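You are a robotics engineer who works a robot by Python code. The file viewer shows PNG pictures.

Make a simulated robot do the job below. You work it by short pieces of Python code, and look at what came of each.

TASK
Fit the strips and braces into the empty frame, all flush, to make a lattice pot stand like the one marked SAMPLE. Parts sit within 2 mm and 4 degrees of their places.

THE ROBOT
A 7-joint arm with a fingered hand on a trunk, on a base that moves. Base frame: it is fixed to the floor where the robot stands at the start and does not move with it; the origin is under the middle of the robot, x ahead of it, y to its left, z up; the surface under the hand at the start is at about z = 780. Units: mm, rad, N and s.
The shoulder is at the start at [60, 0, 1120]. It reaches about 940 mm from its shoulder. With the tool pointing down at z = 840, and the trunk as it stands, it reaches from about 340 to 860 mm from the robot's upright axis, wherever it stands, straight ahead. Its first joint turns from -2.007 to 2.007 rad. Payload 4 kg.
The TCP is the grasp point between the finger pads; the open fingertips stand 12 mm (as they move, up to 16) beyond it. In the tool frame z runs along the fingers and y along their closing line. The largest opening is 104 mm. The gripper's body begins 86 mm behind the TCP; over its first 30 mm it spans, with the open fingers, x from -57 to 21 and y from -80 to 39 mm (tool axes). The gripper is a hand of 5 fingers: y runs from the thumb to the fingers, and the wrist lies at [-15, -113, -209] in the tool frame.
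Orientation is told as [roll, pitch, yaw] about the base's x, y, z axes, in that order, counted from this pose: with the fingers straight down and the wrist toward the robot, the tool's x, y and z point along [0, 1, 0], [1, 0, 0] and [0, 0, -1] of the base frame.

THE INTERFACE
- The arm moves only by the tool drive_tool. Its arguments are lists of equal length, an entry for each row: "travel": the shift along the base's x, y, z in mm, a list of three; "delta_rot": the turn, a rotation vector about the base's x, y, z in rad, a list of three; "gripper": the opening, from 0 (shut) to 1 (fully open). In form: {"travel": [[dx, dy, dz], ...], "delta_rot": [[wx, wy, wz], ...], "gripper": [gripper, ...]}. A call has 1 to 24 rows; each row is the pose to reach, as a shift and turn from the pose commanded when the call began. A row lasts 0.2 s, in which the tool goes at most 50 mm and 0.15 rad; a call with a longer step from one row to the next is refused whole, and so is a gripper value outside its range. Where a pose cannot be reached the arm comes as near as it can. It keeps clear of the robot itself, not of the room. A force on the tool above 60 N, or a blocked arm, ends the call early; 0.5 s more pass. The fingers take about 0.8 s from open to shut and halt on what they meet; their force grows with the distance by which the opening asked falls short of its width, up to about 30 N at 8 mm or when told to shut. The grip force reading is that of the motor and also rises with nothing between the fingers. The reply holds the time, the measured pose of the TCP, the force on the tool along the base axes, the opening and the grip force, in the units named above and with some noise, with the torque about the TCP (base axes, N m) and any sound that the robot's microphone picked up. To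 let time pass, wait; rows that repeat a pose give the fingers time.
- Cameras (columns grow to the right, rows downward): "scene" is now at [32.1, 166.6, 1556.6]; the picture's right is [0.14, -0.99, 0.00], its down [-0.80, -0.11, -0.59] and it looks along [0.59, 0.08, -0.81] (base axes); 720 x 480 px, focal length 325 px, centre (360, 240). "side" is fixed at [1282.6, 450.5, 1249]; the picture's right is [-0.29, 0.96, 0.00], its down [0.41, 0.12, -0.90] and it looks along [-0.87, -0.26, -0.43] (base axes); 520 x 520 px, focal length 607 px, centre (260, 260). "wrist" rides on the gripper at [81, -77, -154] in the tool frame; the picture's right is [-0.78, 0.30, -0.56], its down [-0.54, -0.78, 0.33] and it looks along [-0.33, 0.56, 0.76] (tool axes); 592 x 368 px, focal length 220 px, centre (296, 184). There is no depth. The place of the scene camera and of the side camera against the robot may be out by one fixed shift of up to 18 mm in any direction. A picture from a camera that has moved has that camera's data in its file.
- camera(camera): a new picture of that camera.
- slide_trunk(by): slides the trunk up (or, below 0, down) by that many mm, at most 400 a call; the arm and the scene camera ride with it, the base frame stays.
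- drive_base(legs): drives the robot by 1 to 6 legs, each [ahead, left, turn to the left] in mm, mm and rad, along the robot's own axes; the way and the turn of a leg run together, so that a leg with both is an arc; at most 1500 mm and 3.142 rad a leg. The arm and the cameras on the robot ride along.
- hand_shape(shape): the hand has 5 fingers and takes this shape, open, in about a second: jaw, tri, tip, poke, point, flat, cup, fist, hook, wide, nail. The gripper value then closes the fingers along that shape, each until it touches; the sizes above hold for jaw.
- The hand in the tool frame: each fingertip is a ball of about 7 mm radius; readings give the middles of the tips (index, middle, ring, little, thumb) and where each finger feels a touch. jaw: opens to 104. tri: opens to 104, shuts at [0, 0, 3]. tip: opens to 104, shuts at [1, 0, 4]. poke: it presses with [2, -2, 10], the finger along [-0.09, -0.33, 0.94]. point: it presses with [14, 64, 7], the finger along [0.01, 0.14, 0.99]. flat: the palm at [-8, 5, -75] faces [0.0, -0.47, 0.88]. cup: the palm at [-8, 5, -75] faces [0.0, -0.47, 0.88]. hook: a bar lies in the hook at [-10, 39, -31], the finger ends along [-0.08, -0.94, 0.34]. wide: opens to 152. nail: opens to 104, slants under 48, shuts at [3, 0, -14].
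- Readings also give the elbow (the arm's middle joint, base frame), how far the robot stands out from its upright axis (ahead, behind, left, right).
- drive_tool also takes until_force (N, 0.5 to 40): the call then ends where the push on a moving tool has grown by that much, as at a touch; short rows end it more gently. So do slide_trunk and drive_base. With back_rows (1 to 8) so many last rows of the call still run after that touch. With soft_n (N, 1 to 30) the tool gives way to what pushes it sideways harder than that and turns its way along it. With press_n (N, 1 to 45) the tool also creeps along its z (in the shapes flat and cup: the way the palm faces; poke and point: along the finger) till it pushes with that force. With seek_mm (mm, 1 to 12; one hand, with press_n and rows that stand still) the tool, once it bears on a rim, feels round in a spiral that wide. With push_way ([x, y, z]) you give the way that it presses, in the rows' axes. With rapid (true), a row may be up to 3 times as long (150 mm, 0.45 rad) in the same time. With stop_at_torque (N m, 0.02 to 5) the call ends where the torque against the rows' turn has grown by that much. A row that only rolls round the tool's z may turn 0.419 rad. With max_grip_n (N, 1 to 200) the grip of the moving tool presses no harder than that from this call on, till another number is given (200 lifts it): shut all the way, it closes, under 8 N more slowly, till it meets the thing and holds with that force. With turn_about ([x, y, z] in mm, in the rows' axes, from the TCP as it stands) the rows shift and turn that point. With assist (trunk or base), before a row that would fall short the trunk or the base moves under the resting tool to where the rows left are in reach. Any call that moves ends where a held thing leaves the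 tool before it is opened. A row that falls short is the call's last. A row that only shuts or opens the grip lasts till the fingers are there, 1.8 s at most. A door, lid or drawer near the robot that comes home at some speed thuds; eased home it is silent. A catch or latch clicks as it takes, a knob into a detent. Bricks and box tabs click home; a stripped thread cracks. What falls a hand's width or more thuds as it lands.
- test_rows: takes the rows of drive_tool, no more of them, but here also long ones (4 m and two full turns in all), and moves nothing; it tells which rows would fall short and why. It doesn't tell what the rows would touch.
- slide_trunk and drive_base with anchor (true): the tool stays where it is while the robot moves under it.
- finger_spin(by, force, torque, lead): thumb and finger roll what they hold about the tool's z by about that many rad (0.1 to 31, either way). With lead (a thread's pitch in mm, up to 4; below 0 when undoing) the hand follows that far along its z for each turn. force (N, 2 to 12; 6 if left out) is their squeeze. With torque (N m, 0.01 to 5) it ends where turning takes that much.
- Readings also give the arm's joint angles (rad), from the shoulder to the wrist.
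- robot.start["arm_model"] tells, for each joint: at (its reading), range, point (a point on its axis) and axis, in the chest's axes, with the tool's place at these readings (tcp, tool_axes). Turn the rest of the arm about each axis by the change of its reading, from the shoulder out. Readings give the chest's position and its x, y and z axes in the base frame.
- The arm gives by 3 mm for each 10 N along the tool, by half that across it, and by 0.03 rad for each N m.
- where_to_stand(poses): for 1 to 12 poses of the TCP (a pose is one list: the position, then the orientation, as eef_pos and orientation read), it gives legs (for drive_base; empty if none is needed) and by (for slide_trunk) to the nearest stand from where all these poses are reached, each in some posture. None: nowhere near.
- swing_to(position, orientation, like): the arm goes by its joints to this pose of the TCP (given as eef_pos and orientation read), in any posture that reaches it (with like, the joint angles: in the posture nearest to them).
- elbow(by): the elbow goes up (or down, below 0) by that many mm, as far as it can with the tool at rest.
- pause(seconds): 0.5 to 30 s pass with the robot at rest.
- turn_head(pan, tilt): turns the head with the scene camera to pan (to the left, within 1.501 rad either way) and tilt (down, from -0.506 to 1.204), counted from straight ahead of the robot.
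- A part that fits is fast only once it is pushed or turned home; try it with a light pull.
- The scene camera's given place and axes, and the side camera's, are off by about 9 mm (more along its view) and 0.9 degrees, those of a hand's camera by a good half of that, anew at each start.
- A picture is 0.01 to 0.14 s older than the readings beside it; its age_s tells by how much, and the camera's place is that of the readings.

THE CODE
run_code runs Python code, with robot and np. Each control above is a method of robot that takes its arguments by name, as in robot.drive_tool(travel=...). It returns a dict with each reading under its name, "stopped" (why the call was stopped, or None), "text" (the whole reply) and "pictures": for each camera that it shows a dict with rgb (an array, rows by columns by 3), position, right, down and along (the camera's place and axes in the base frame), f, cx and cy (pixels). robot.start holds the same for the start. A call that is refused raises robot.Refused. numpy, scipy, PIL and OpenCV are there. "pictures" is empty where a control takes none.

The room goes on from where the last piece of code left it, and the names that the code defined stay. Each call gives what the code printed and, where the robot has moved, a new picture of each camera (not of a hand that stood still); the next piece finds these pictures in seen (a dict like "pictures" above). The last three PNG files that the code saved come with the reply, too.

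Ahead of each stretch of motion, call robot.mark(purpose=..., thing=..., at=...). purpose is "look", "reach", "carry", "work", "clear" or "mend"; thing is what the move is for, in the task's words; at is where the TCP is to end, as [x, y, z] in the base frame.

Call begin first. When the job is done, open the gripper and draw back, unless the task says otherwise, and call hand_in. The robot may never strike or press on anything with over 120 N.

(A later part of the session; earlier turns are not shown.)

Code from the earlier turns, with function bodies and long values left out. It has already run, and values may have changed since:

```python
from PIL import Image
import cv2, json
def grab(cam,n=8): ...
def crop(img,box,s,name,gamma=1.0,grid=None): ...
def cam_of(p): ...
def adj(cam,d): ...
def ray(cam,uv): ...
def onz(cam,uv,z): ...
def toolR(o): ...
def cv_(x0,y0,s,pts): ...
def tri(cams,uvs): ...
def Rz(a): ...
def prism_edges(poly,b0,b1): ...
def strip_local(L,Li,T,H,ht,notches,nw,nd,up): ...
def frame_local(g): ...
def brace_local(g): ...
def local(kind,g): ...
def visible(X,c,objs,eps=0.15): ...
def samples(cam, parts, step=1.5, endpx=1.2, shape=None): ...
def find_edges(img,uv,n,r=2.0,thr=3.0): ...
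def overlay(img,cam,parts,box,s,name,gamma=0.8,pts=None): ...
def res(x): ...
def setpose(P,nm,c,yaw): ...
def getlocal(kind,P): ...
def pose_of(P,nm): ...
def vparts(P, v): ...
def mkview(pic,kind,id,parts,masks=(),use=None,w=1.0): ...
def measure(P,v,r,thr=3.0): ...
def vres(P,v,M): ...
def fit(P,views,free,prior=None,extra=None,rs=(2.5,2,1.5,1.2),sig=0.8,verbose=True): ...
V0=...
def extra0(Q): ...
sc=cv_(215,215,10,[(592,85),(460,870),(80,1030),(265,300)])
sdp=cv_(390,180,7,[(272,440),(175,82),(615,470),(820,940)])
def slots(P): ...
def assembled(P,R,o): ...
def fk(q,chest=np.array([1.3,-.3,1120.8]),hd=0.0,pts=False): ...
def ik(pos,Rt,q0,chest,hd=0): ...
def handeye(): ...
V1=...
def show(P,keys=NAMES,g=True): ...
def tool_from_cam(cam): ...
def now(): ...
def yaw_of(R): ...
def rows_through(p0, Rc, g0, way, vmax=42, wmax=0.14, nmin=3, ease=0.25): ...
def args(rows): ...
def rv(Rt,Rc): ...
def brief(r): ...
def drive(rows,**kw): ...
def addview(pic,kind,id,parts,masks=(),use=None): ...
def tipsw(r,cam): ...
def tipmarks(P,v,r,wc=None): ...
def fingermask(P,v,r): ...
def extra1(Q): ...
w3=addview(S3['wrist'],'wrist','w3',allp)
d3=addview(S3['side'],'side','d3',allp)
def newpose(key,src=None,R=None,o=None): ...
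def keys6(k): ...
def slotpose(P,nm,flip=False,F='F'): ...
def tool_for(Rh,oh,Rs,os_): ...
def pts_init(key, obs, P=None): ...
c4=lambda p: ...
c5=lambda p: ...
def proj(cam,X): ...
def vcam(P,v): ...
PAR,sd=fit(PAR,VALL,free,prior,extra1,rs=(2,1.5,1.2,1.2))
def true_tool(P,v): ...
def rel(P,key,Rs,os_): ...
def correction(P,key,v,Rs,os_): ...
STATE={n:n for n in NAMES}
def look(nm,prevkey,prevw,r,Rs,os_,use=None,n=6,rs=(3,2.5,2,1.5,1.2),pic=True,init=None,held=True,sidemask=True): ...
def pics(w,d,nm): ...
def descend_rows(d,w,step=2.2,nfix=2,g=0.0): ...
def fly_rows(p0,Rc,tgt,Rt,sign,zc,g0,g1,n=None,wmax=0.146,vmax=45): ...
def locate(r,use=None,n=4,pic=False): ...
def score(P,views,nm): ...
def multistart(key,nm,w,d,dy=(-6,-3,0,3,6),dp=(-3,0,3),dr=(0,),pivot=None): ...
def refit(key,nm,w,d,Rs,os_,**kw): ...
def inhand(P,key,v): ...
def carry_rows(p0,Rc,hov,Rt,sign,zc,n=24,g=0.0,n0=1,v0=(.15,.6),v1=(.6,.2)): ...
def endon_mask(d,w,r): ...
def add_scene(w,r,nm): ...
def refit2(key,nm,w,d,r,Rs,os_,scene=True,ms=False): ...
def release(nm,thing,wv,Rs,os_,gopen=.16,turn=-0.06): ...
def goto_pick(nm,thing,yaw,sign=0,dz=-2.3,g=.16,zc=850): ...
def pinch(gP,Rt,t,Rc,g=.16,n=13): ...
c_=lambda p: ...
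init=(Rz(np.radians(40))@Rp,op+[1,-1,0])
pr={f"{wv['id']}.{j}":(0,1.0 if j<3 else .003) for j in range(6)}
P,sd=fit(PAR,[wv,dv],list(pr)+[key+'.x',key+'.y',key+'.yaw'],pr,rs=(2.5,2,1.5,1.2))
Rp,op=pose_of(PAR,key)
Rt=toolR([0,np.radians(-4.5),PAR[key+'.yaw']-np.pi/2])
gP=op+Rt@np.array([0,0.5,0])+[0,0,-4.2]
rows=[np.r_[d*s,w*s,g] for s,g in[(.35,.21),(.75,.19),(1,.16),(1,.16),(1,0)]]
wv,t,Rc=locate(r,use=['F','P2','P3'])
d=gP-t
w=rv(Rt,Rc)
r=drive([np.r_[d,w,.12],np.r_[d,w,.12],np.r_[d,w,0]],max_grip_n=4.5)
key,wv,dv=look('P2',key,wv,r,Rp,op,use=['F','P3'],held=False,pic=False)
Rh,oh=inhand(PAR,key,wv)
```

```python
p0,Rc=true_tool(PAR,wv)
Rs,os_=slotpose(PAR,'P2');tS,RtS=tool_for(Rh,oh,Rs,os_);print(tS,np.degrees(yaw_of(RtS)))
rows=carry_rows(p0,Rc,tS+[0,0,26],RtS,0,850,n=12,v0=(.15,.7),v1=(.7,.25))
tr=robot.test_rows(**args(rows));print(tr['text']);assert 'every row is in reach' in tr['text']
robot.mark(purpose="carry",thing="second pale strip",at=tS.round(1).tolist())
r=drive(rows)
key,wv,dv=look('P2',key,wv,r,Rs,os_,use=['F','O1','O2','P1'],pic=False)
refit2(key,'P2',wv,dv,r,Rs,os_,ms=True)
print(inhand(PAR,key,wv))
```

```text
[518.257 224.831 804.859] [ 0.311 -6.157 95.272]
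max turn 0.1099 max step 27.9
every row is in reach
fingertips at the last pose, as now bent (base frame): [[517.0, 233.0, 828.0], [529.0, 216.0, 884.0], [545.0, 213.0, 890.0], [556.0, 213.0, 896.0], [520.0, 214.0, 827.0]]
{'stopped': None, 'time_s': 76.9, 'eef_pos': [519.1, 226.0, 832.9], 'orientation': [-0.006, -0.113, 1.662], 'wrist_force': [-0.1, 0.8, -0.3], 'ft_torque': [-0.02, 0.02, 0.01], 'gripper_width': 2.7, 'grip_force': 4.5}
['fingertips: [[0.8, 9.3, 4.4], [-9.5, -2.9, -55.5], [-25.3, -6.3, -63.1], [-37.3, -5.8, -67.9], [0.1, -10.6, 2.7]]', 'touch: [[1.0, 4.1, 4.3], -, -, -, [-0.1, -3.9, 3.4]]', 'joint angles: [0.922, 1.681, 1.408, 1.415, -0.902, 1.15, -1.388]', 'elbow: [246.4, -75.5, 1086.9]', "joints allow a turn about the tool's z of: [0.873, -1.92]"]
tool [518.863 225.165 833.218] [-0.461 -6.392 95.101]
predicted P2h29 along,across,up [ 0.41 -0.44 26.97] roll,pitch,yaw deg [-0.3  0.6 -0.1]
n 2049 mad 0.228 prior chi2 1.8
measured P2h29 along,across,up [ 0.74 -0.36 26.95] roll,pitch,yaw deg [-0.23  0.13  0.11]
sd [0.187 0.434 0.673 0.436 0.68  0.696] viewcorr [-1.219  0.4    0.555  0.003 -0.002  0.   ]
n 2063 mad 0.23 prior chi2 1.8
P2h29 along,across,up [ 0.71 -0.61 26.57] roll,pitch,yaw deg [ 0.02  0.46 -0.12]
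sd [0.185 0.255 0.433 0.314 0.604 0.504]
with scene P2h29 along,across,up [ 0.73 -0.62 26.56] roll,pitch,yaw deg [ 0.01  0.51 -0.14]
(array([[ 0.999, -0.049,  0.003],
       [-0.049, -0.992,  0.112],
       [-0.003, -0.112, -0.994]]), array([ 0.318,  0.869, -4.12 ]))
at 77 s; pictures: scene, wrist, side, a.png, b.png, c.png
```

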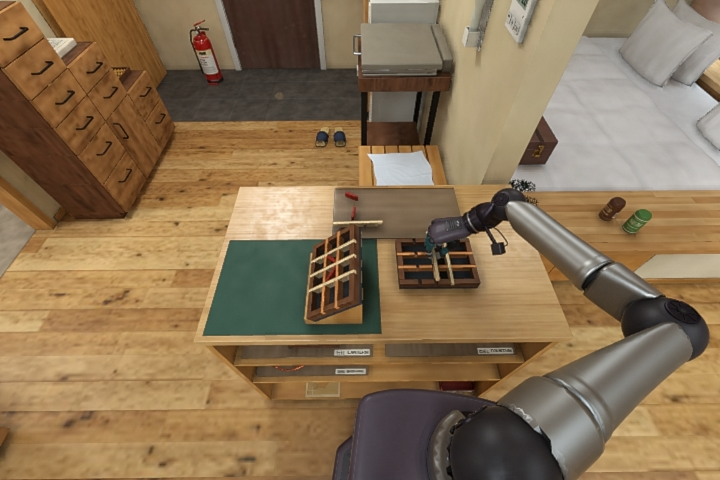

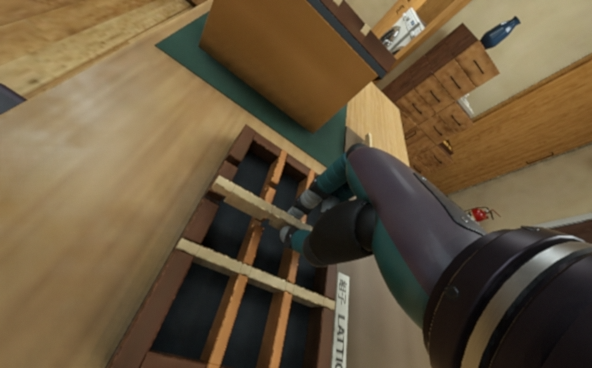

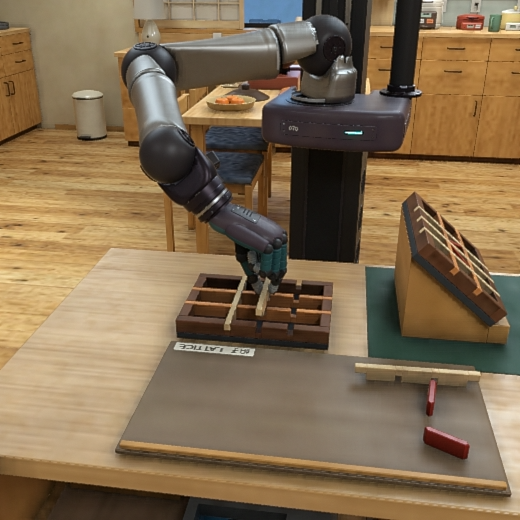

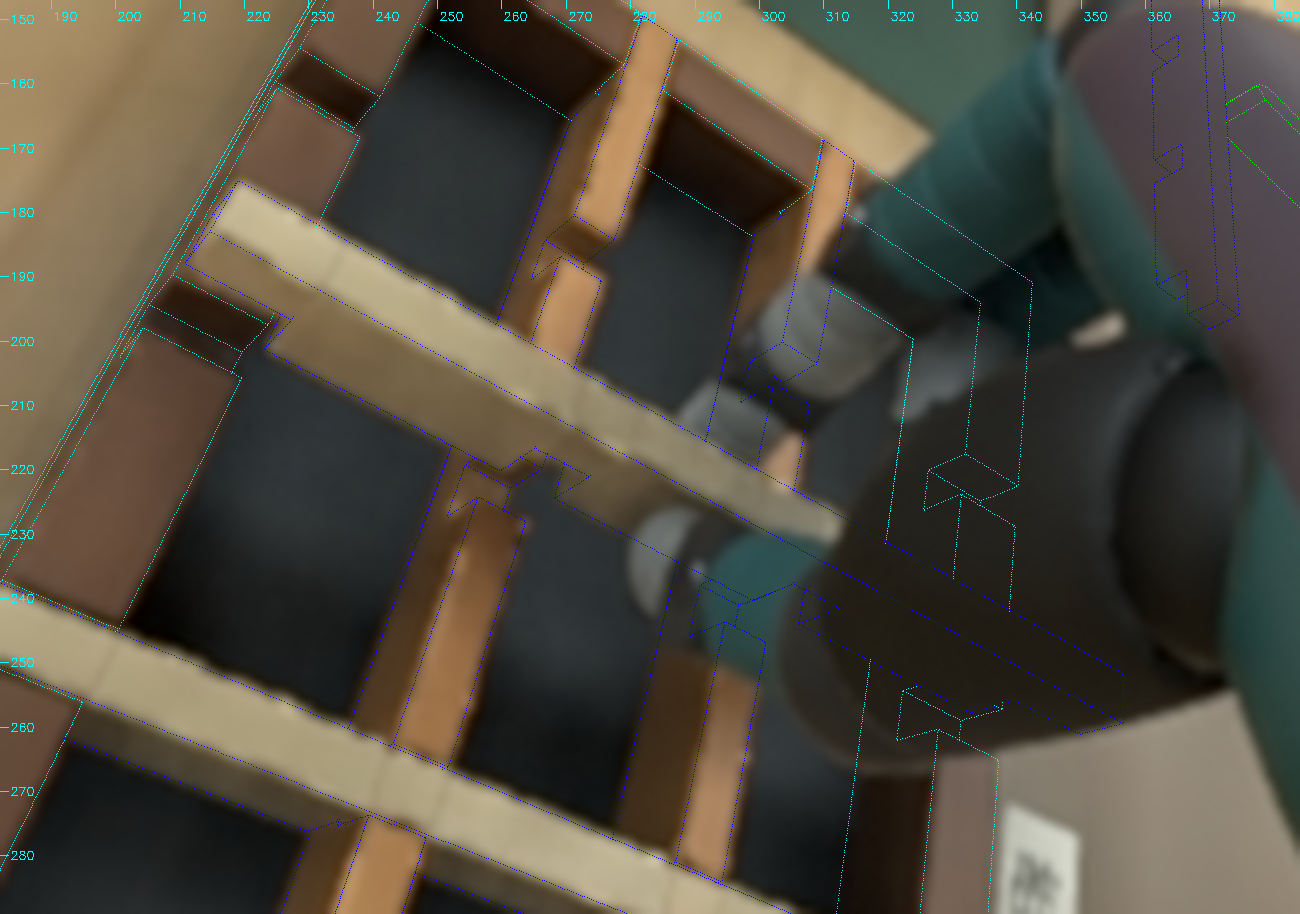

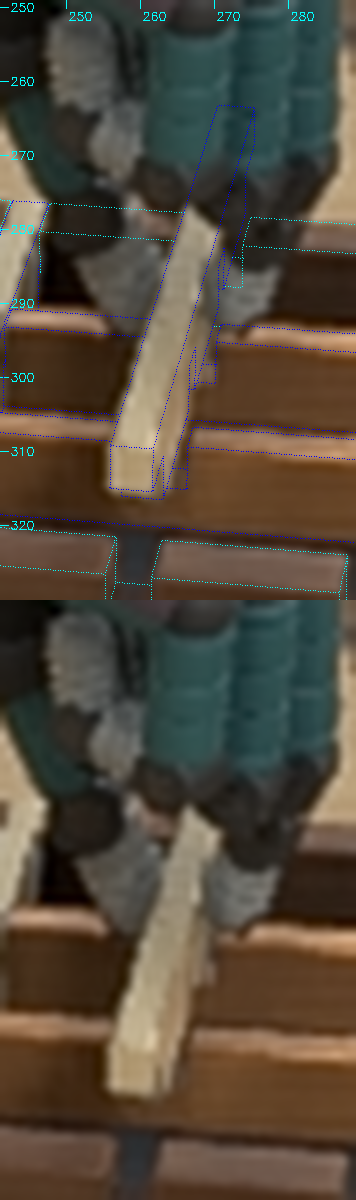

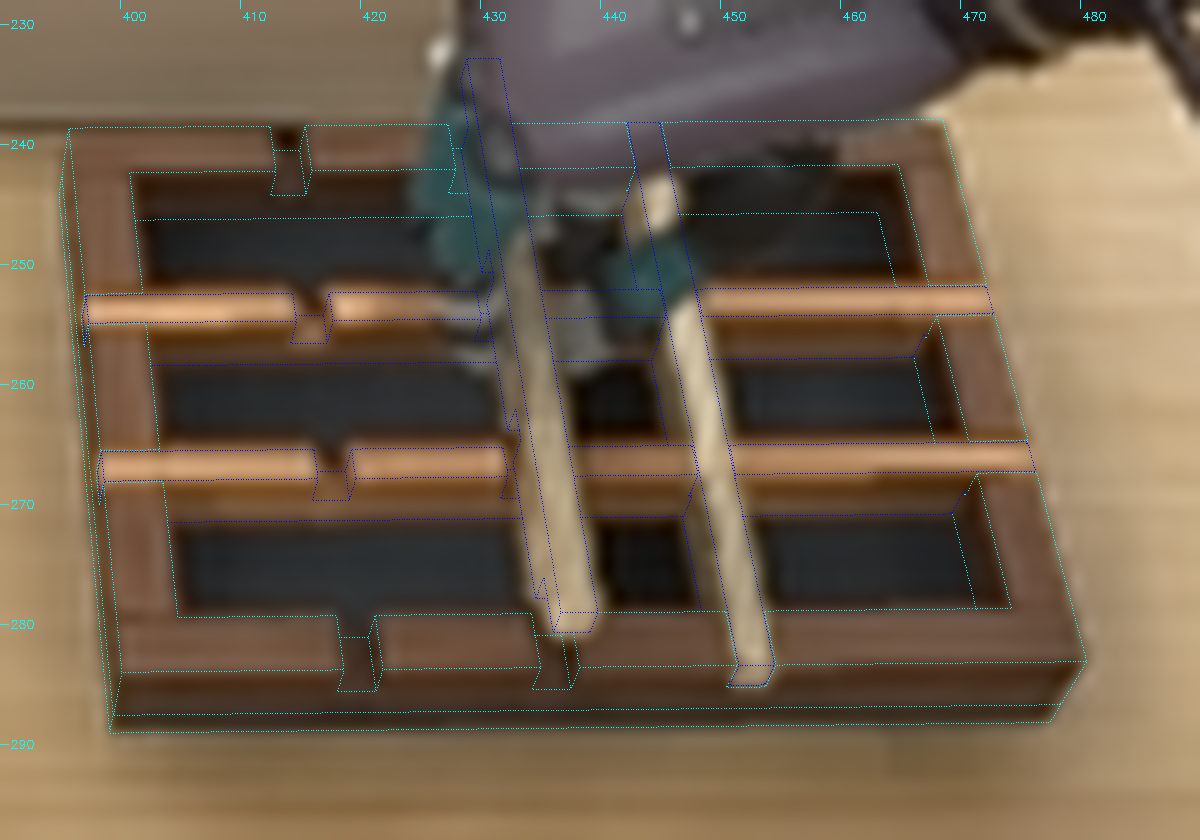

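```python
def stage1(nm,key,wv,Rs,os_,use):
    d,w=correction(PAR,key,wv,Rs,os_+[0,0,12.3]);print(d,np.degrees(w))
    rows=[np.r_[d[0]*s,d[1]*s,-z,w*s,0] for z,s in [(2,.8),(4.2,1),(6,1),(7.8,1),(10,1),(12.3,1),(-d[2],1)]]
    r=drive(rows,until_force=2.5)
    key,wv,dv=look(nm,key,wv,r,Rs,os_,use=use,pic=False)
    refit2(key,nm,wv,dv,r,Rs,os_,ms=True)
    return r,key,wv,dv
r,key,wv,dv=stage1('P2',key,wv,Rs,os_,['F','O1','O2','P1'])
```

```text
[  0.771  -0.519 -14.266] [-0.065  0.504  0.138]
{'stopped': None, 'time_s': 78.7, 'eef_pos': [519.7, 223.1, 818.3], 'orientation': [0.004, -0.112, 1.661], 'wrist_force': [0.0, 0.7, 0.1], 'ft_torque': [-0.02, -0.01, 0.02], 'gripper_width': 2.0, 'grip_force': 4.0}
['fingertips: [[0.8, 9.3, 4.4], [-9.5, -2.9, -55.5], [-25.3, -6.3, -63.1], [-37.3, -5.8, -67.9], [1.7, -9.8, 2.9]]', 'touch: [[1.6, 4.3, 3.9], -, -, -, [1.0, -4.1, 4.0]]', 'joint angles: [0.909, 1.702, 1.391, 1.388, -0.906, 1.15, -1.405]', 'elbow: [244.8, -74.4, 1084.3]', "joints allow a turn about the tool's z of: [0.873, -1.92]"]
tool [519.186 224.333 818.322] [ 0.161 -6.442 95.096]
predicted P2h30 along,across,up [-0.56  0.47 12.14] roll,pitch,yaw deg [-0.05 -0.14 -0.13]
n 2153 mad 0.236 prior chi2 0.9
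measured P2h30 along,across,up [-0.18  0.81 12.58] roll,pitch,yaw deg [-1.47 -0.82 -1.84]
sd [0.176 0.418 0.639 0.414 0.689 0.651] viewcorr [-0.13   0.727  0.496  0.002 -0.002  0.001]
n 2169 mad 0.234 prior chi2 0.9
P2h30 along,across,up [-0.19  0.46 12.08] roll,pitch,yaw deg [-1.08 -0.32 -2.15]
sd [0.17  0.235 0.388 0.282 0.629 0.436]
with scene P2h30 along,across,up [-0.19  0.49 12.13] roll,pitch,yaw deg [-1.08 -0.38 -2.11]
at 79 s; pictures: scene, wrist, side, a.png, b.png, c.png
```

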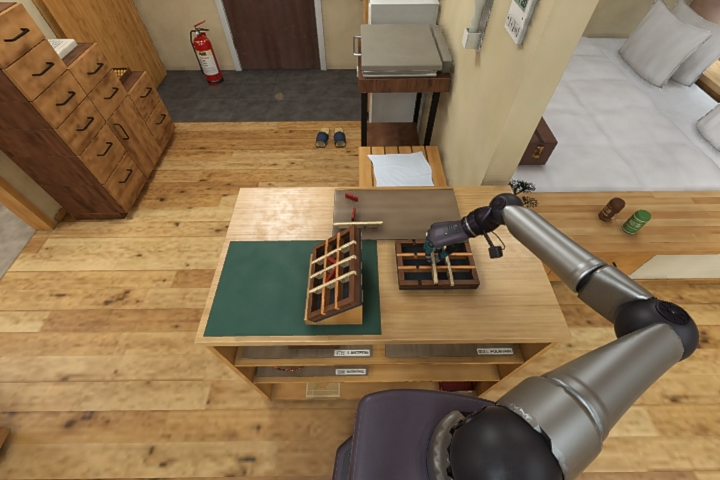

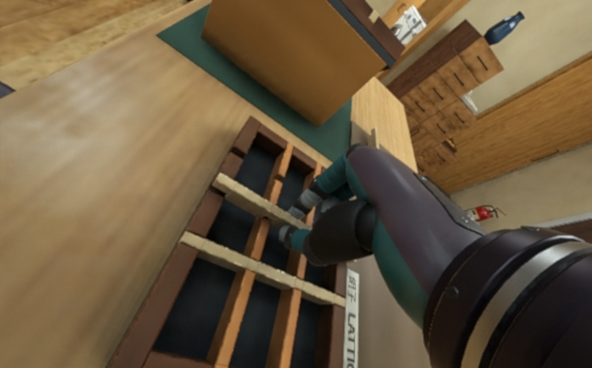

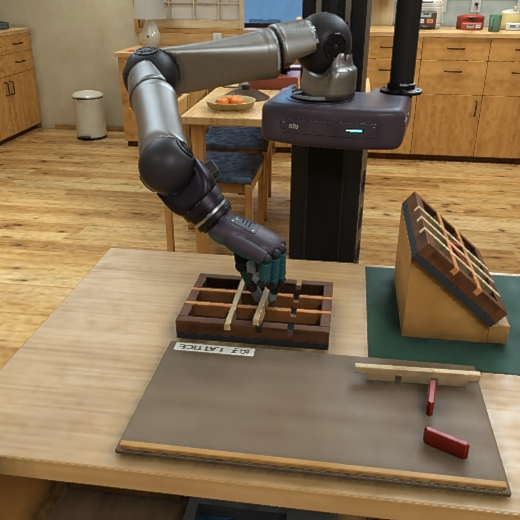

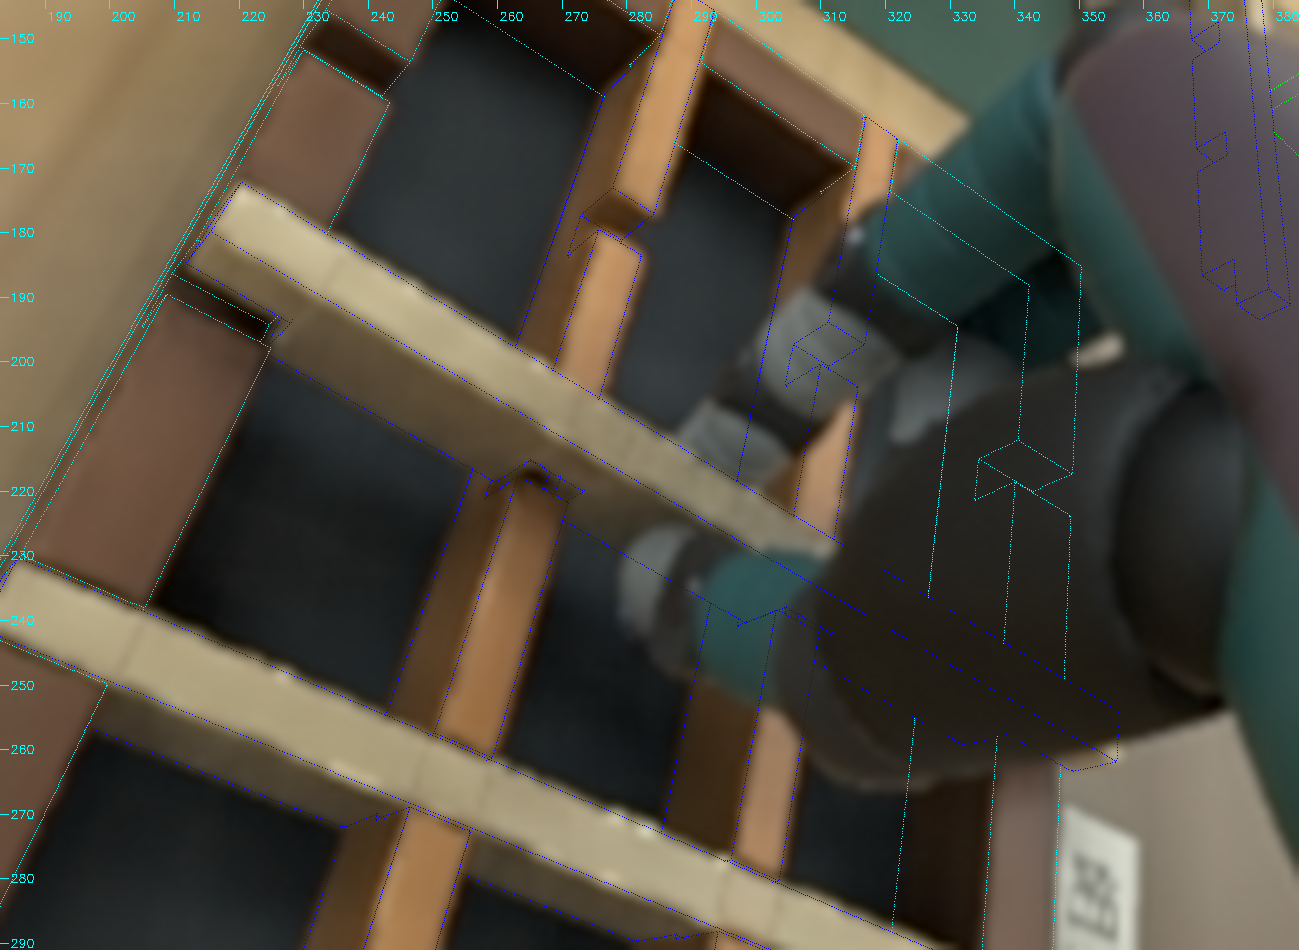

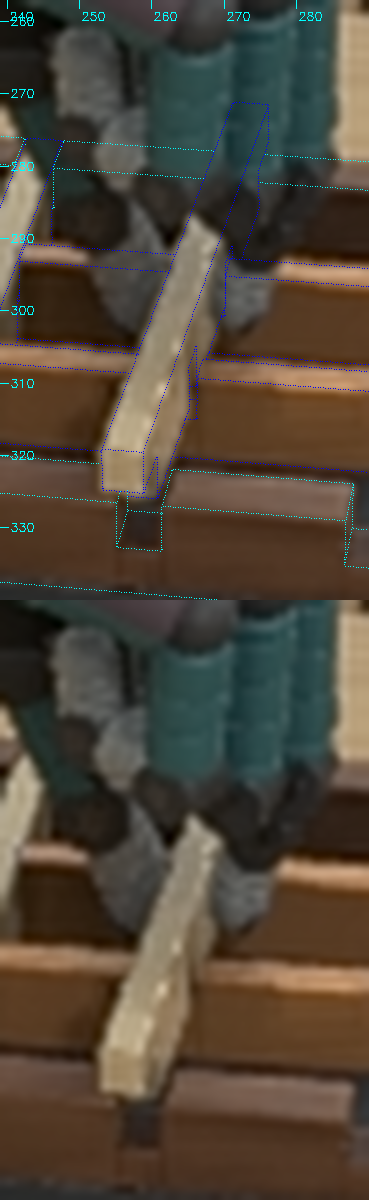

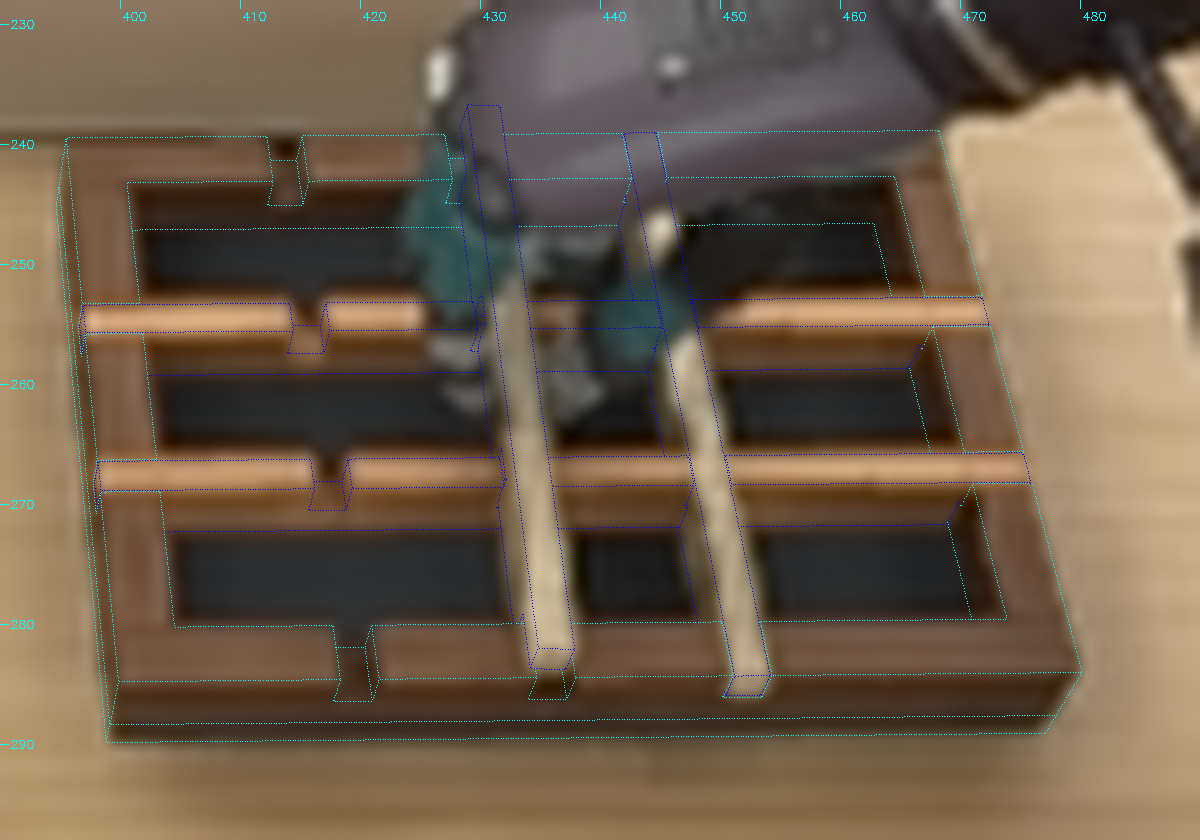

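```python
d=Rs@np.array([0.35,-0.45,-0.6]);w=Rs@np.radians([0.6,0.2,1.5])
r=drive([np.r_[d,w,0]])
key,wv,dv=look('P2',key,wv,r,Rs,os_,use=['F','O1','O2','P1'],pic=False)
refit2(key,'P2',wv,dv,r,Rs,os_,ms=True)
```

```text
{'stopped': None, 'time_s': 79.2, 'eef_pos': [519.2, 223.6, 817.1], 'orientation': [0.004, -0.1, 1.685], 'wrist_force': [-0.4, -0.7, -0.1], 'ft_torque': [0.01, -0.05, -0.02], 'gripper_width': 2.0, 'grip_force': 4.4}
['fingertips: [[0.8, 9.3, 4.4], [-9.5, -2.9, -55.5], [-25.3, -6.3, -63.1], [-37.3, -5.8, -67.9], [1.7, -9.8, 2.9]]', 'touch: [[0.8, 3.3, 3.2], -, -, -, [1.2, -3.6, 3.2]]', 'joint angles: [0.901, 1.698, 1.389, 1.382, -0.908, 1.164, -1.421]', 'elbow: [249.8, -72.4, 1084.0]', "joints allow a turn about the tool's z of: [0.873, -1.92]"]
tool [518.678 226.182 817.302] [ 0.093 -5.942 96.636]
predicted P2h31 along,across,up [ 0.47 -0.38 10.99] roll,pitch,yaw deg [-0.54 -0.49 -0.73]
n 2152 mad 0.252 prior chi2 1.9
measured P2h31 along,across,up [ 0.28  0.07 11.45] roll,pitch,yaw deg [-1.23 -0.86 -1.  ]
sd [0.187 0.433 0.684 0.437 0.705 0.678] viewcorr [-0.439  1.047 -0.182  0.001 -0.003  0.004]
n 2172 mad 0.253 prior chi2 1.9
P2h31 along,across,up [ 0.24 -0.28 10.88] roll,pitch,yaw deg [-0.84 -0.35 -1.37]
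sd [0.181 0.254 0.431 0.303 0.641 0.463]
with scene P2h31 along,across,up [ 0.24 -0.24 10.96] roll,pitch,yaw deg [-0.85 -0.41 -1.32]
at 79 s; pictures: scene, wrist, side, a.png, b.png, c.png
```

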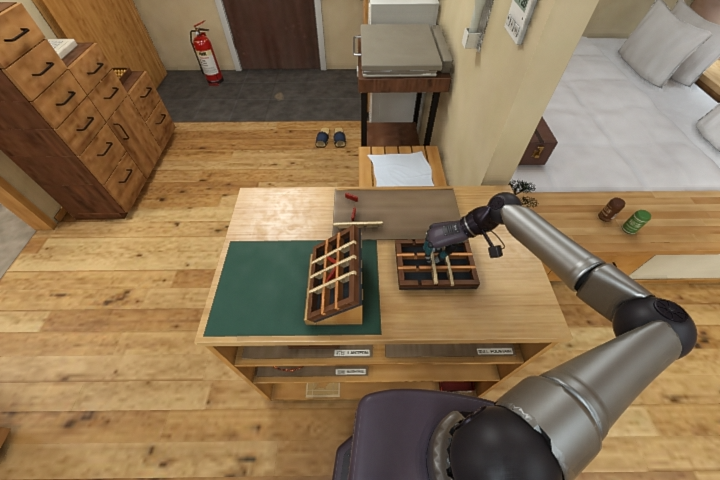

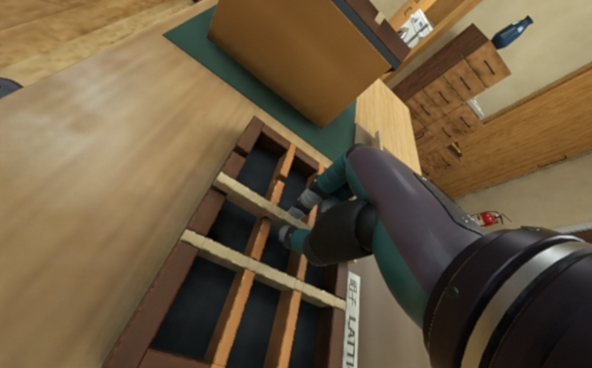

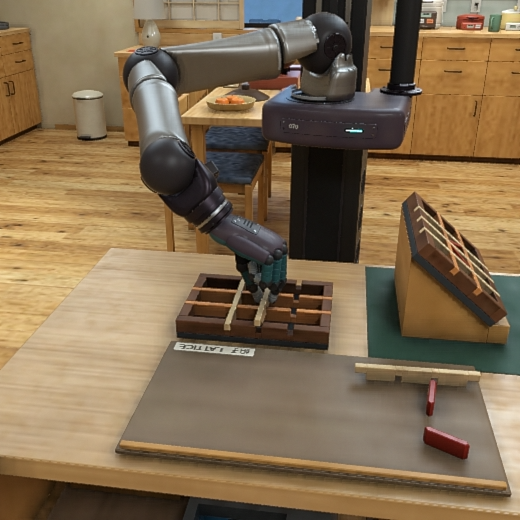

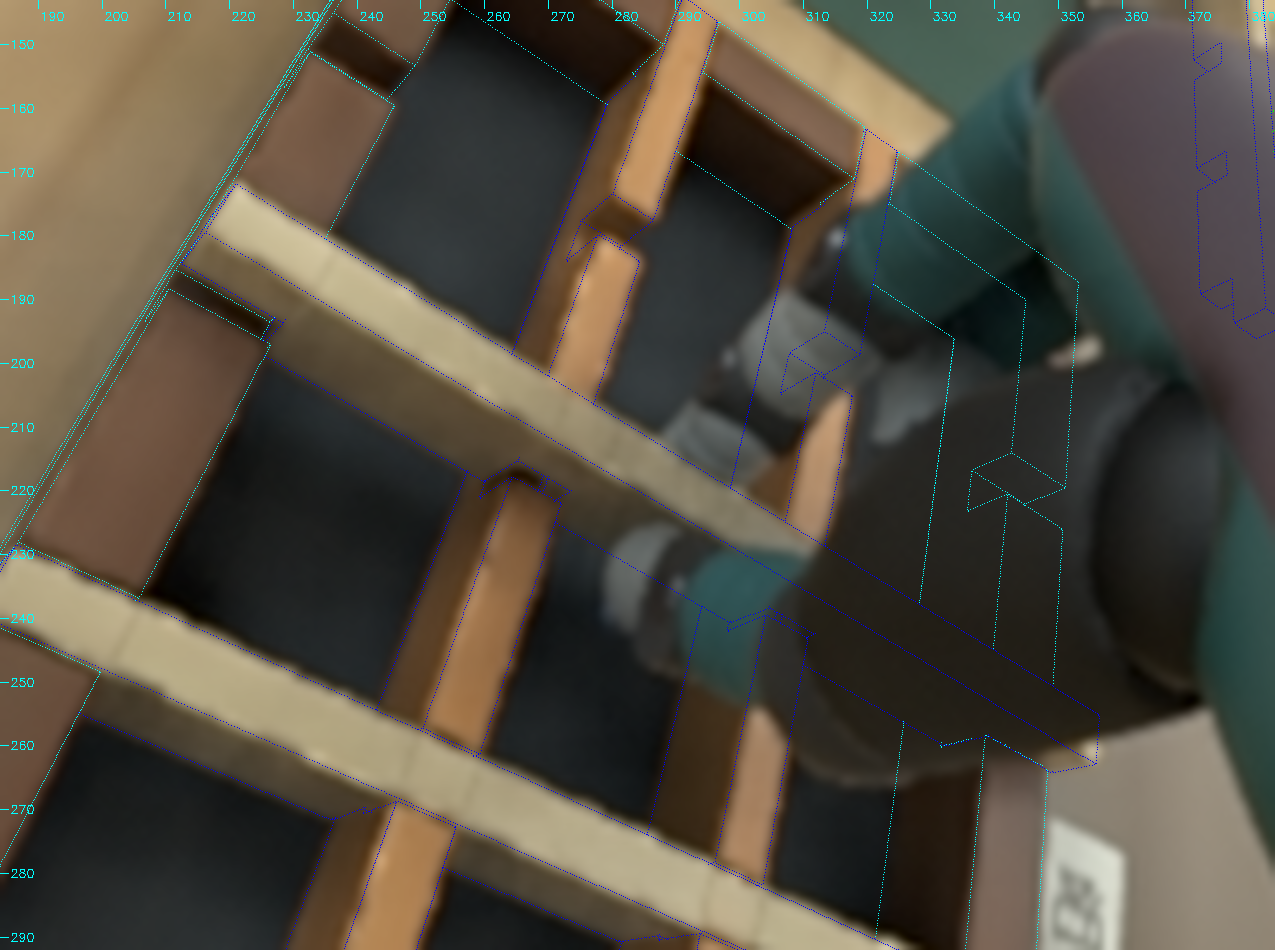

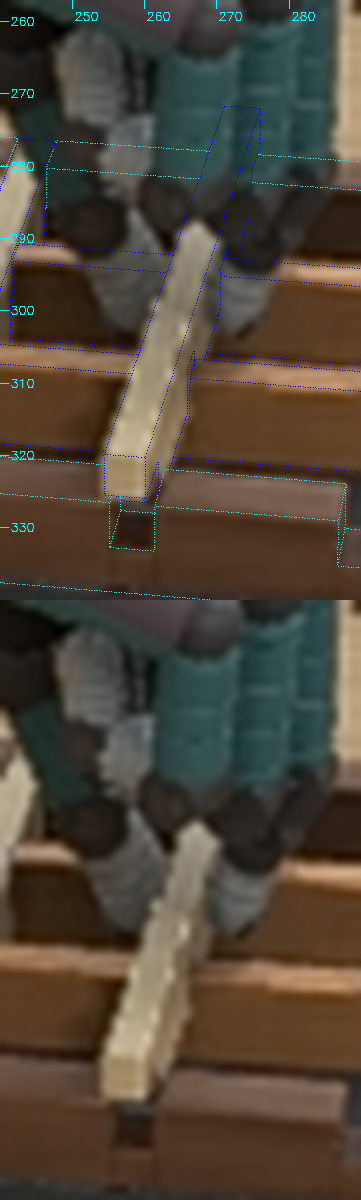

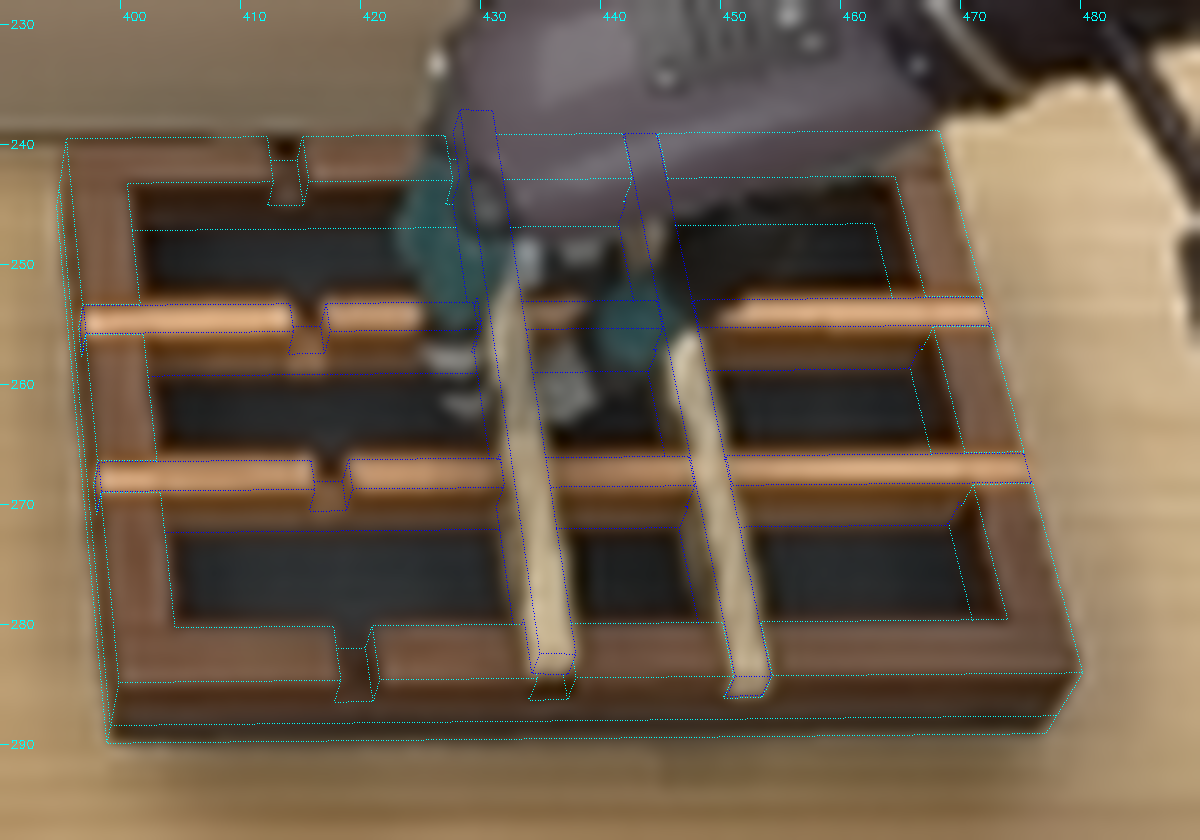

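```python
dd=Rs@np.array([-0.15,0.2,0])
rows=[np.r_[dd[0],dd[1],-z,Rs@np.radians([0.6,0.3,y]),0] for z,y in [(0,1.2),(0.9,1.45),(2,1.7),(3.3,1.8),(5,1.6),(7,1.5),(9,1.5),(11.3,1.5)]]
r=drive(rows,until_force=2.5)
key,wv,dv=look('P2',key,wv,r,Rs,os_,use=['F','O1','O2','P1'],pic=False)
refit2(key,'P2',wv,dv,r,Rs,os_,ms=True)
```

```text
{'stopped': None, 'time_s': 81.2, 'eef_pos': [519.7, 223.1, 804.8], 'orientation': [-0.001, -0.093, 1.716], 'wrist_force': [-0.1, 0.6, 0.0], 'ft_torque': [0.01, -0.05, 0.0], 'gripper_width': 2.2, 'grip_force': 4.3}
['fingertips: [[0.8, 9.3, 4.4], [-9.5, -2.9, -55.5], [-25.3, -6.3, -63.1], [-37.3, -5.8, -67.9], [1.7, -9.8, 2.9]]', 'touch: [[0.8, 4.4, 4.0], -, -, -, [1.2, -4.3, 4.2]]', 'joint angles: [0.887, 1.709, 1.375, 1.363, -0.915, 1.169, -1.457]', 'elbow: [253.1, -67.6, 1082.5]', "joints allow a turn about the tool's z of: [0.873, -1.92]"]
tool [519.375 224.247 806.779] [-0.287 -5.283 98.347]
predicted P2h32 along,across,up [-0.23  0.39  0.95] roll,pitch,yaw deg [-0.31  0.16  0.4 ]
n 2159 mad 0.224 prior chi2 0.5
measured P2h32 along,across,up [-0.09  0.73  1.7 ] roll,pitch,yaw deg [-0.54 -0.55  0.61]
sd [0.233 0.532 0.864 0.538 0.753 0.807] viewcorr [-0.499  0.041  0.377  0.002  0.001  0.002]
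n 2187 mad 0.227 prior chi2 0.6
P2h32 along,across,up [-0.24  0.02  0.55] roll,pitch,yaw deg [ 0.06  0.43 -0.07]
sd [0.215 0.253 0.455 0.322 0.701 0.472]
with scene P2h32 along,across,up [-0.22  0.11  0.74] roll,pitch,yaw deg [0.02 0.28 0.06]
at 81 s; pictures: scene, wrist, side, a.png, b.png, c.png
```

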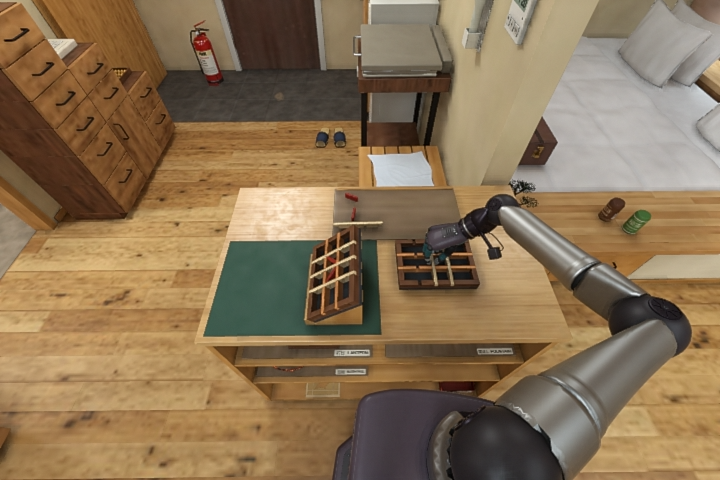

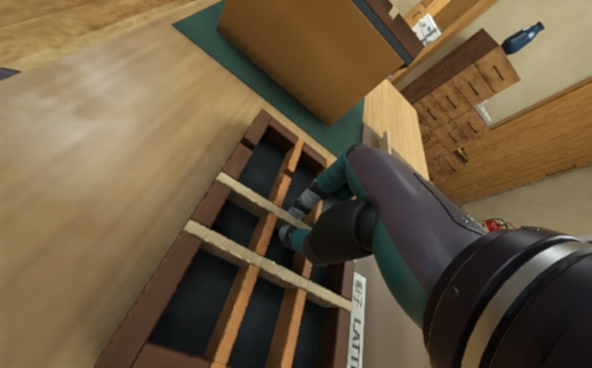

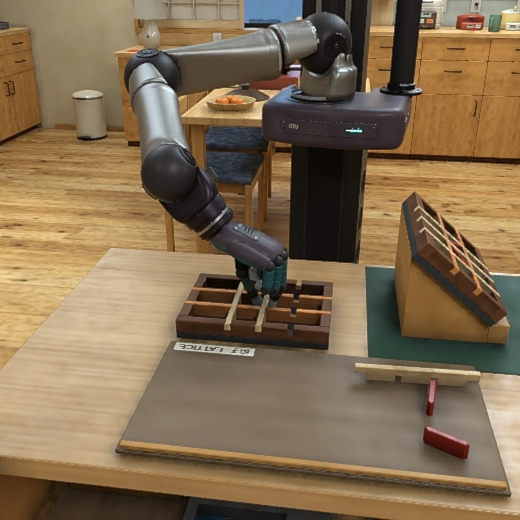

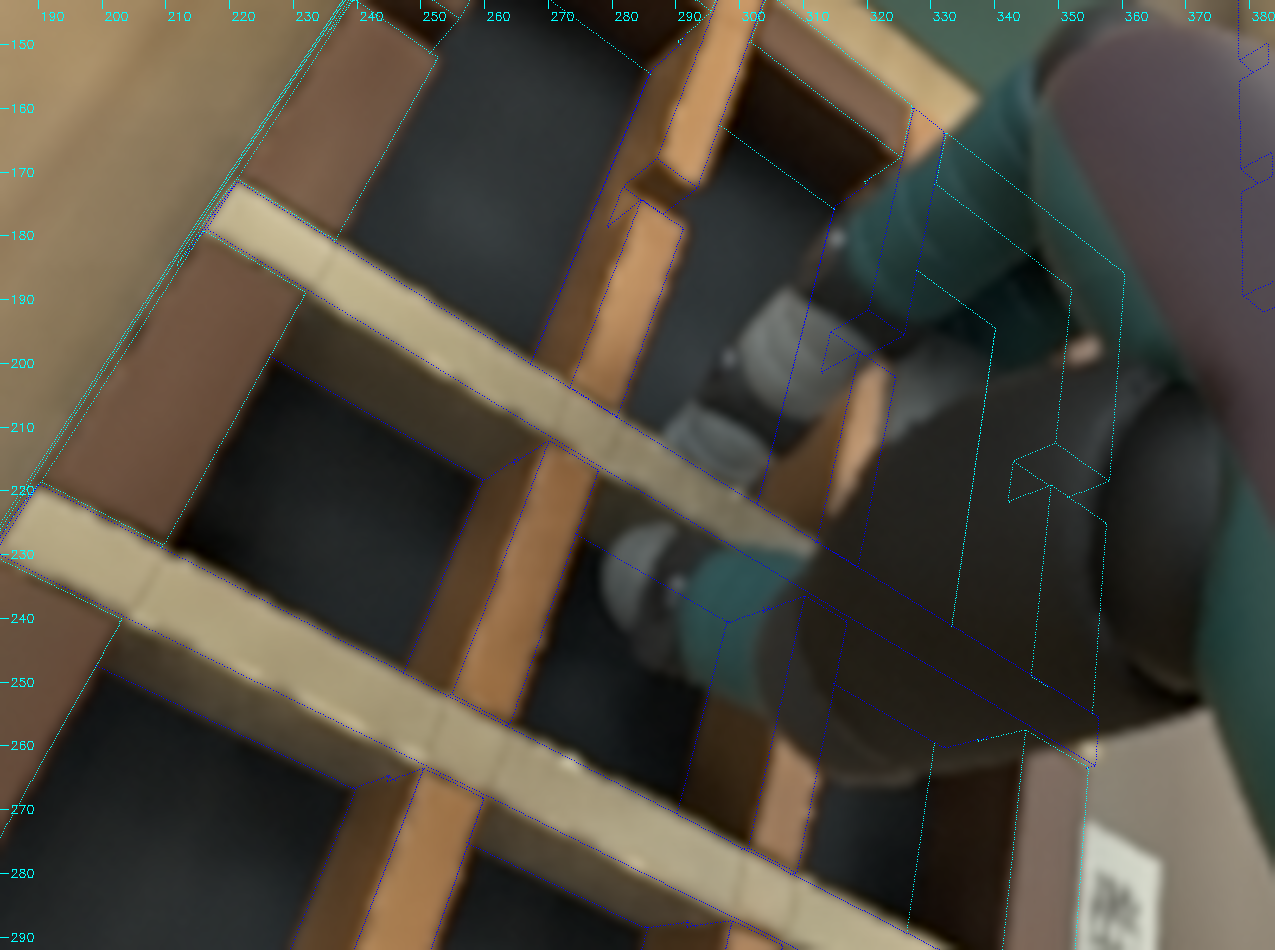

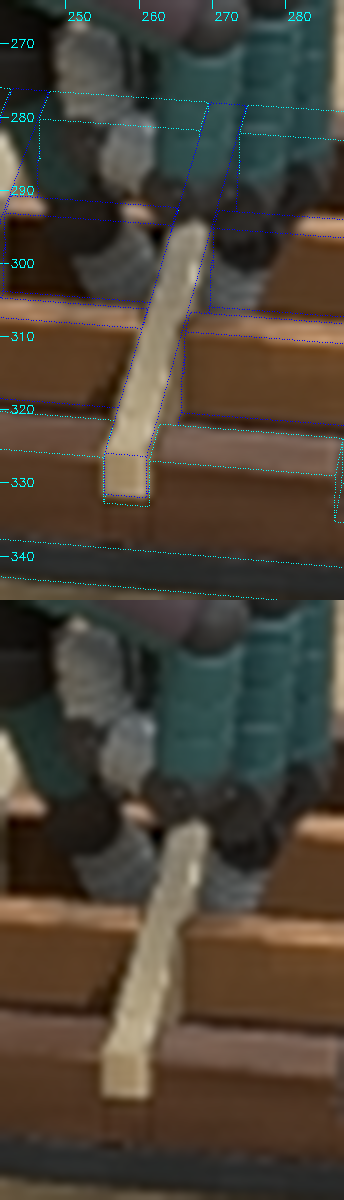

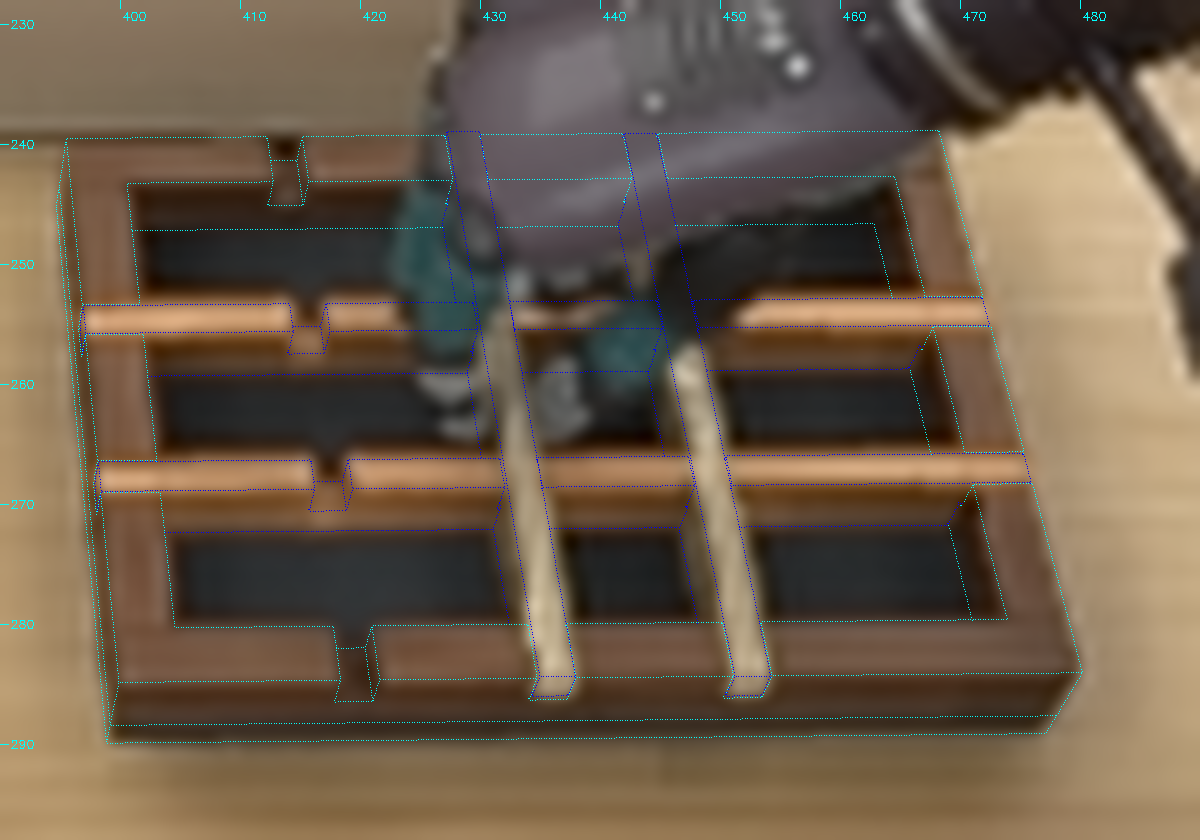

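```python
t,Rc=true_tool(PAR,wv);cd=vcam(PAR,dv)
b=crop(dv['img'],(125,110,300,320),5,None,0.7)
for y in range(-200,61,20):
    for z in range(-280,21,20):
        u=proj(cd,t+Rc@np.array([-10,y,z]))[0];X,Y=int((u[0]-125)*5),int((u[1]-110)*5)
        cv2.circle(b,(X,Y),2,(0,255,255) if (y%100 or z%100) else (255,0,0),-1)
        if y%40==0 and z%40==0: cv2.putText(b,f'{y},{z}',(X+2,Y-2),cv2.FONT_HERSHEY_SIMPLEX,0.33,(255,255,0),1)
Image.fromarray(b).save('a.png')
t3,R3=true_tool(PAR,w3);cd3=vcam(PAR,d3)
b=crop(d3['img'],(255,150,455,430),4.5,None,0.7)
for x in range(-80,141,20):
    for z in range(-260,-79,20):
        u=proj(cd3,t3+R3@np.array([x,-77,z]))[0];X,Y=int((u[0]-255)*4.5),int((u[1]-150)*4.5)
        cv2.circle(b,(X,Y),2,(0,255,255),-1)
        if x%40==0 and z%40==0: cv2.putText(b,f'{x},{z}',(X+2,Y-2),cv2.FONT_HERSHEY_SIMPLEX,0.33,(255,255,0),1)
Image.fromarray(b).save('b.png')
# sample pose
cs0,cd0,cs1,cw1=vcam(PAR,V0[0]),vcam(PAR,V0[1]),vcam(PAR,V1[0]),vcam(PAR,V1[1])
Sx=np.array([tri([cs0,cd0],[a,b]) for a,b in zip(sc,sdp)]);print(Sx)
print('corner w1',tri([cs0,cd0,cw1],[sc[0],sdp[0],(124,127.5)]))
print('base far corner',tri([cs0,cd0,cw1],[(283.5,227.5),(412.5,256.5),(137,140.5)]),'near',tri([cs0,cd0],[(271.5,303),(402,203.5)]))
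```

```text
[[517.186 448.395 931.412]
 [301.664 416.245 929.787]
 [289.332 528.204 839.633]
 [504.863 561.025 834.883]]
corner w1 [515.472 450.404 931.681]
base far corner [519.844 433.238 911.691] near [310.716 398.868 910.84 ]
at 81 s; pictures: a.png, b.png
```

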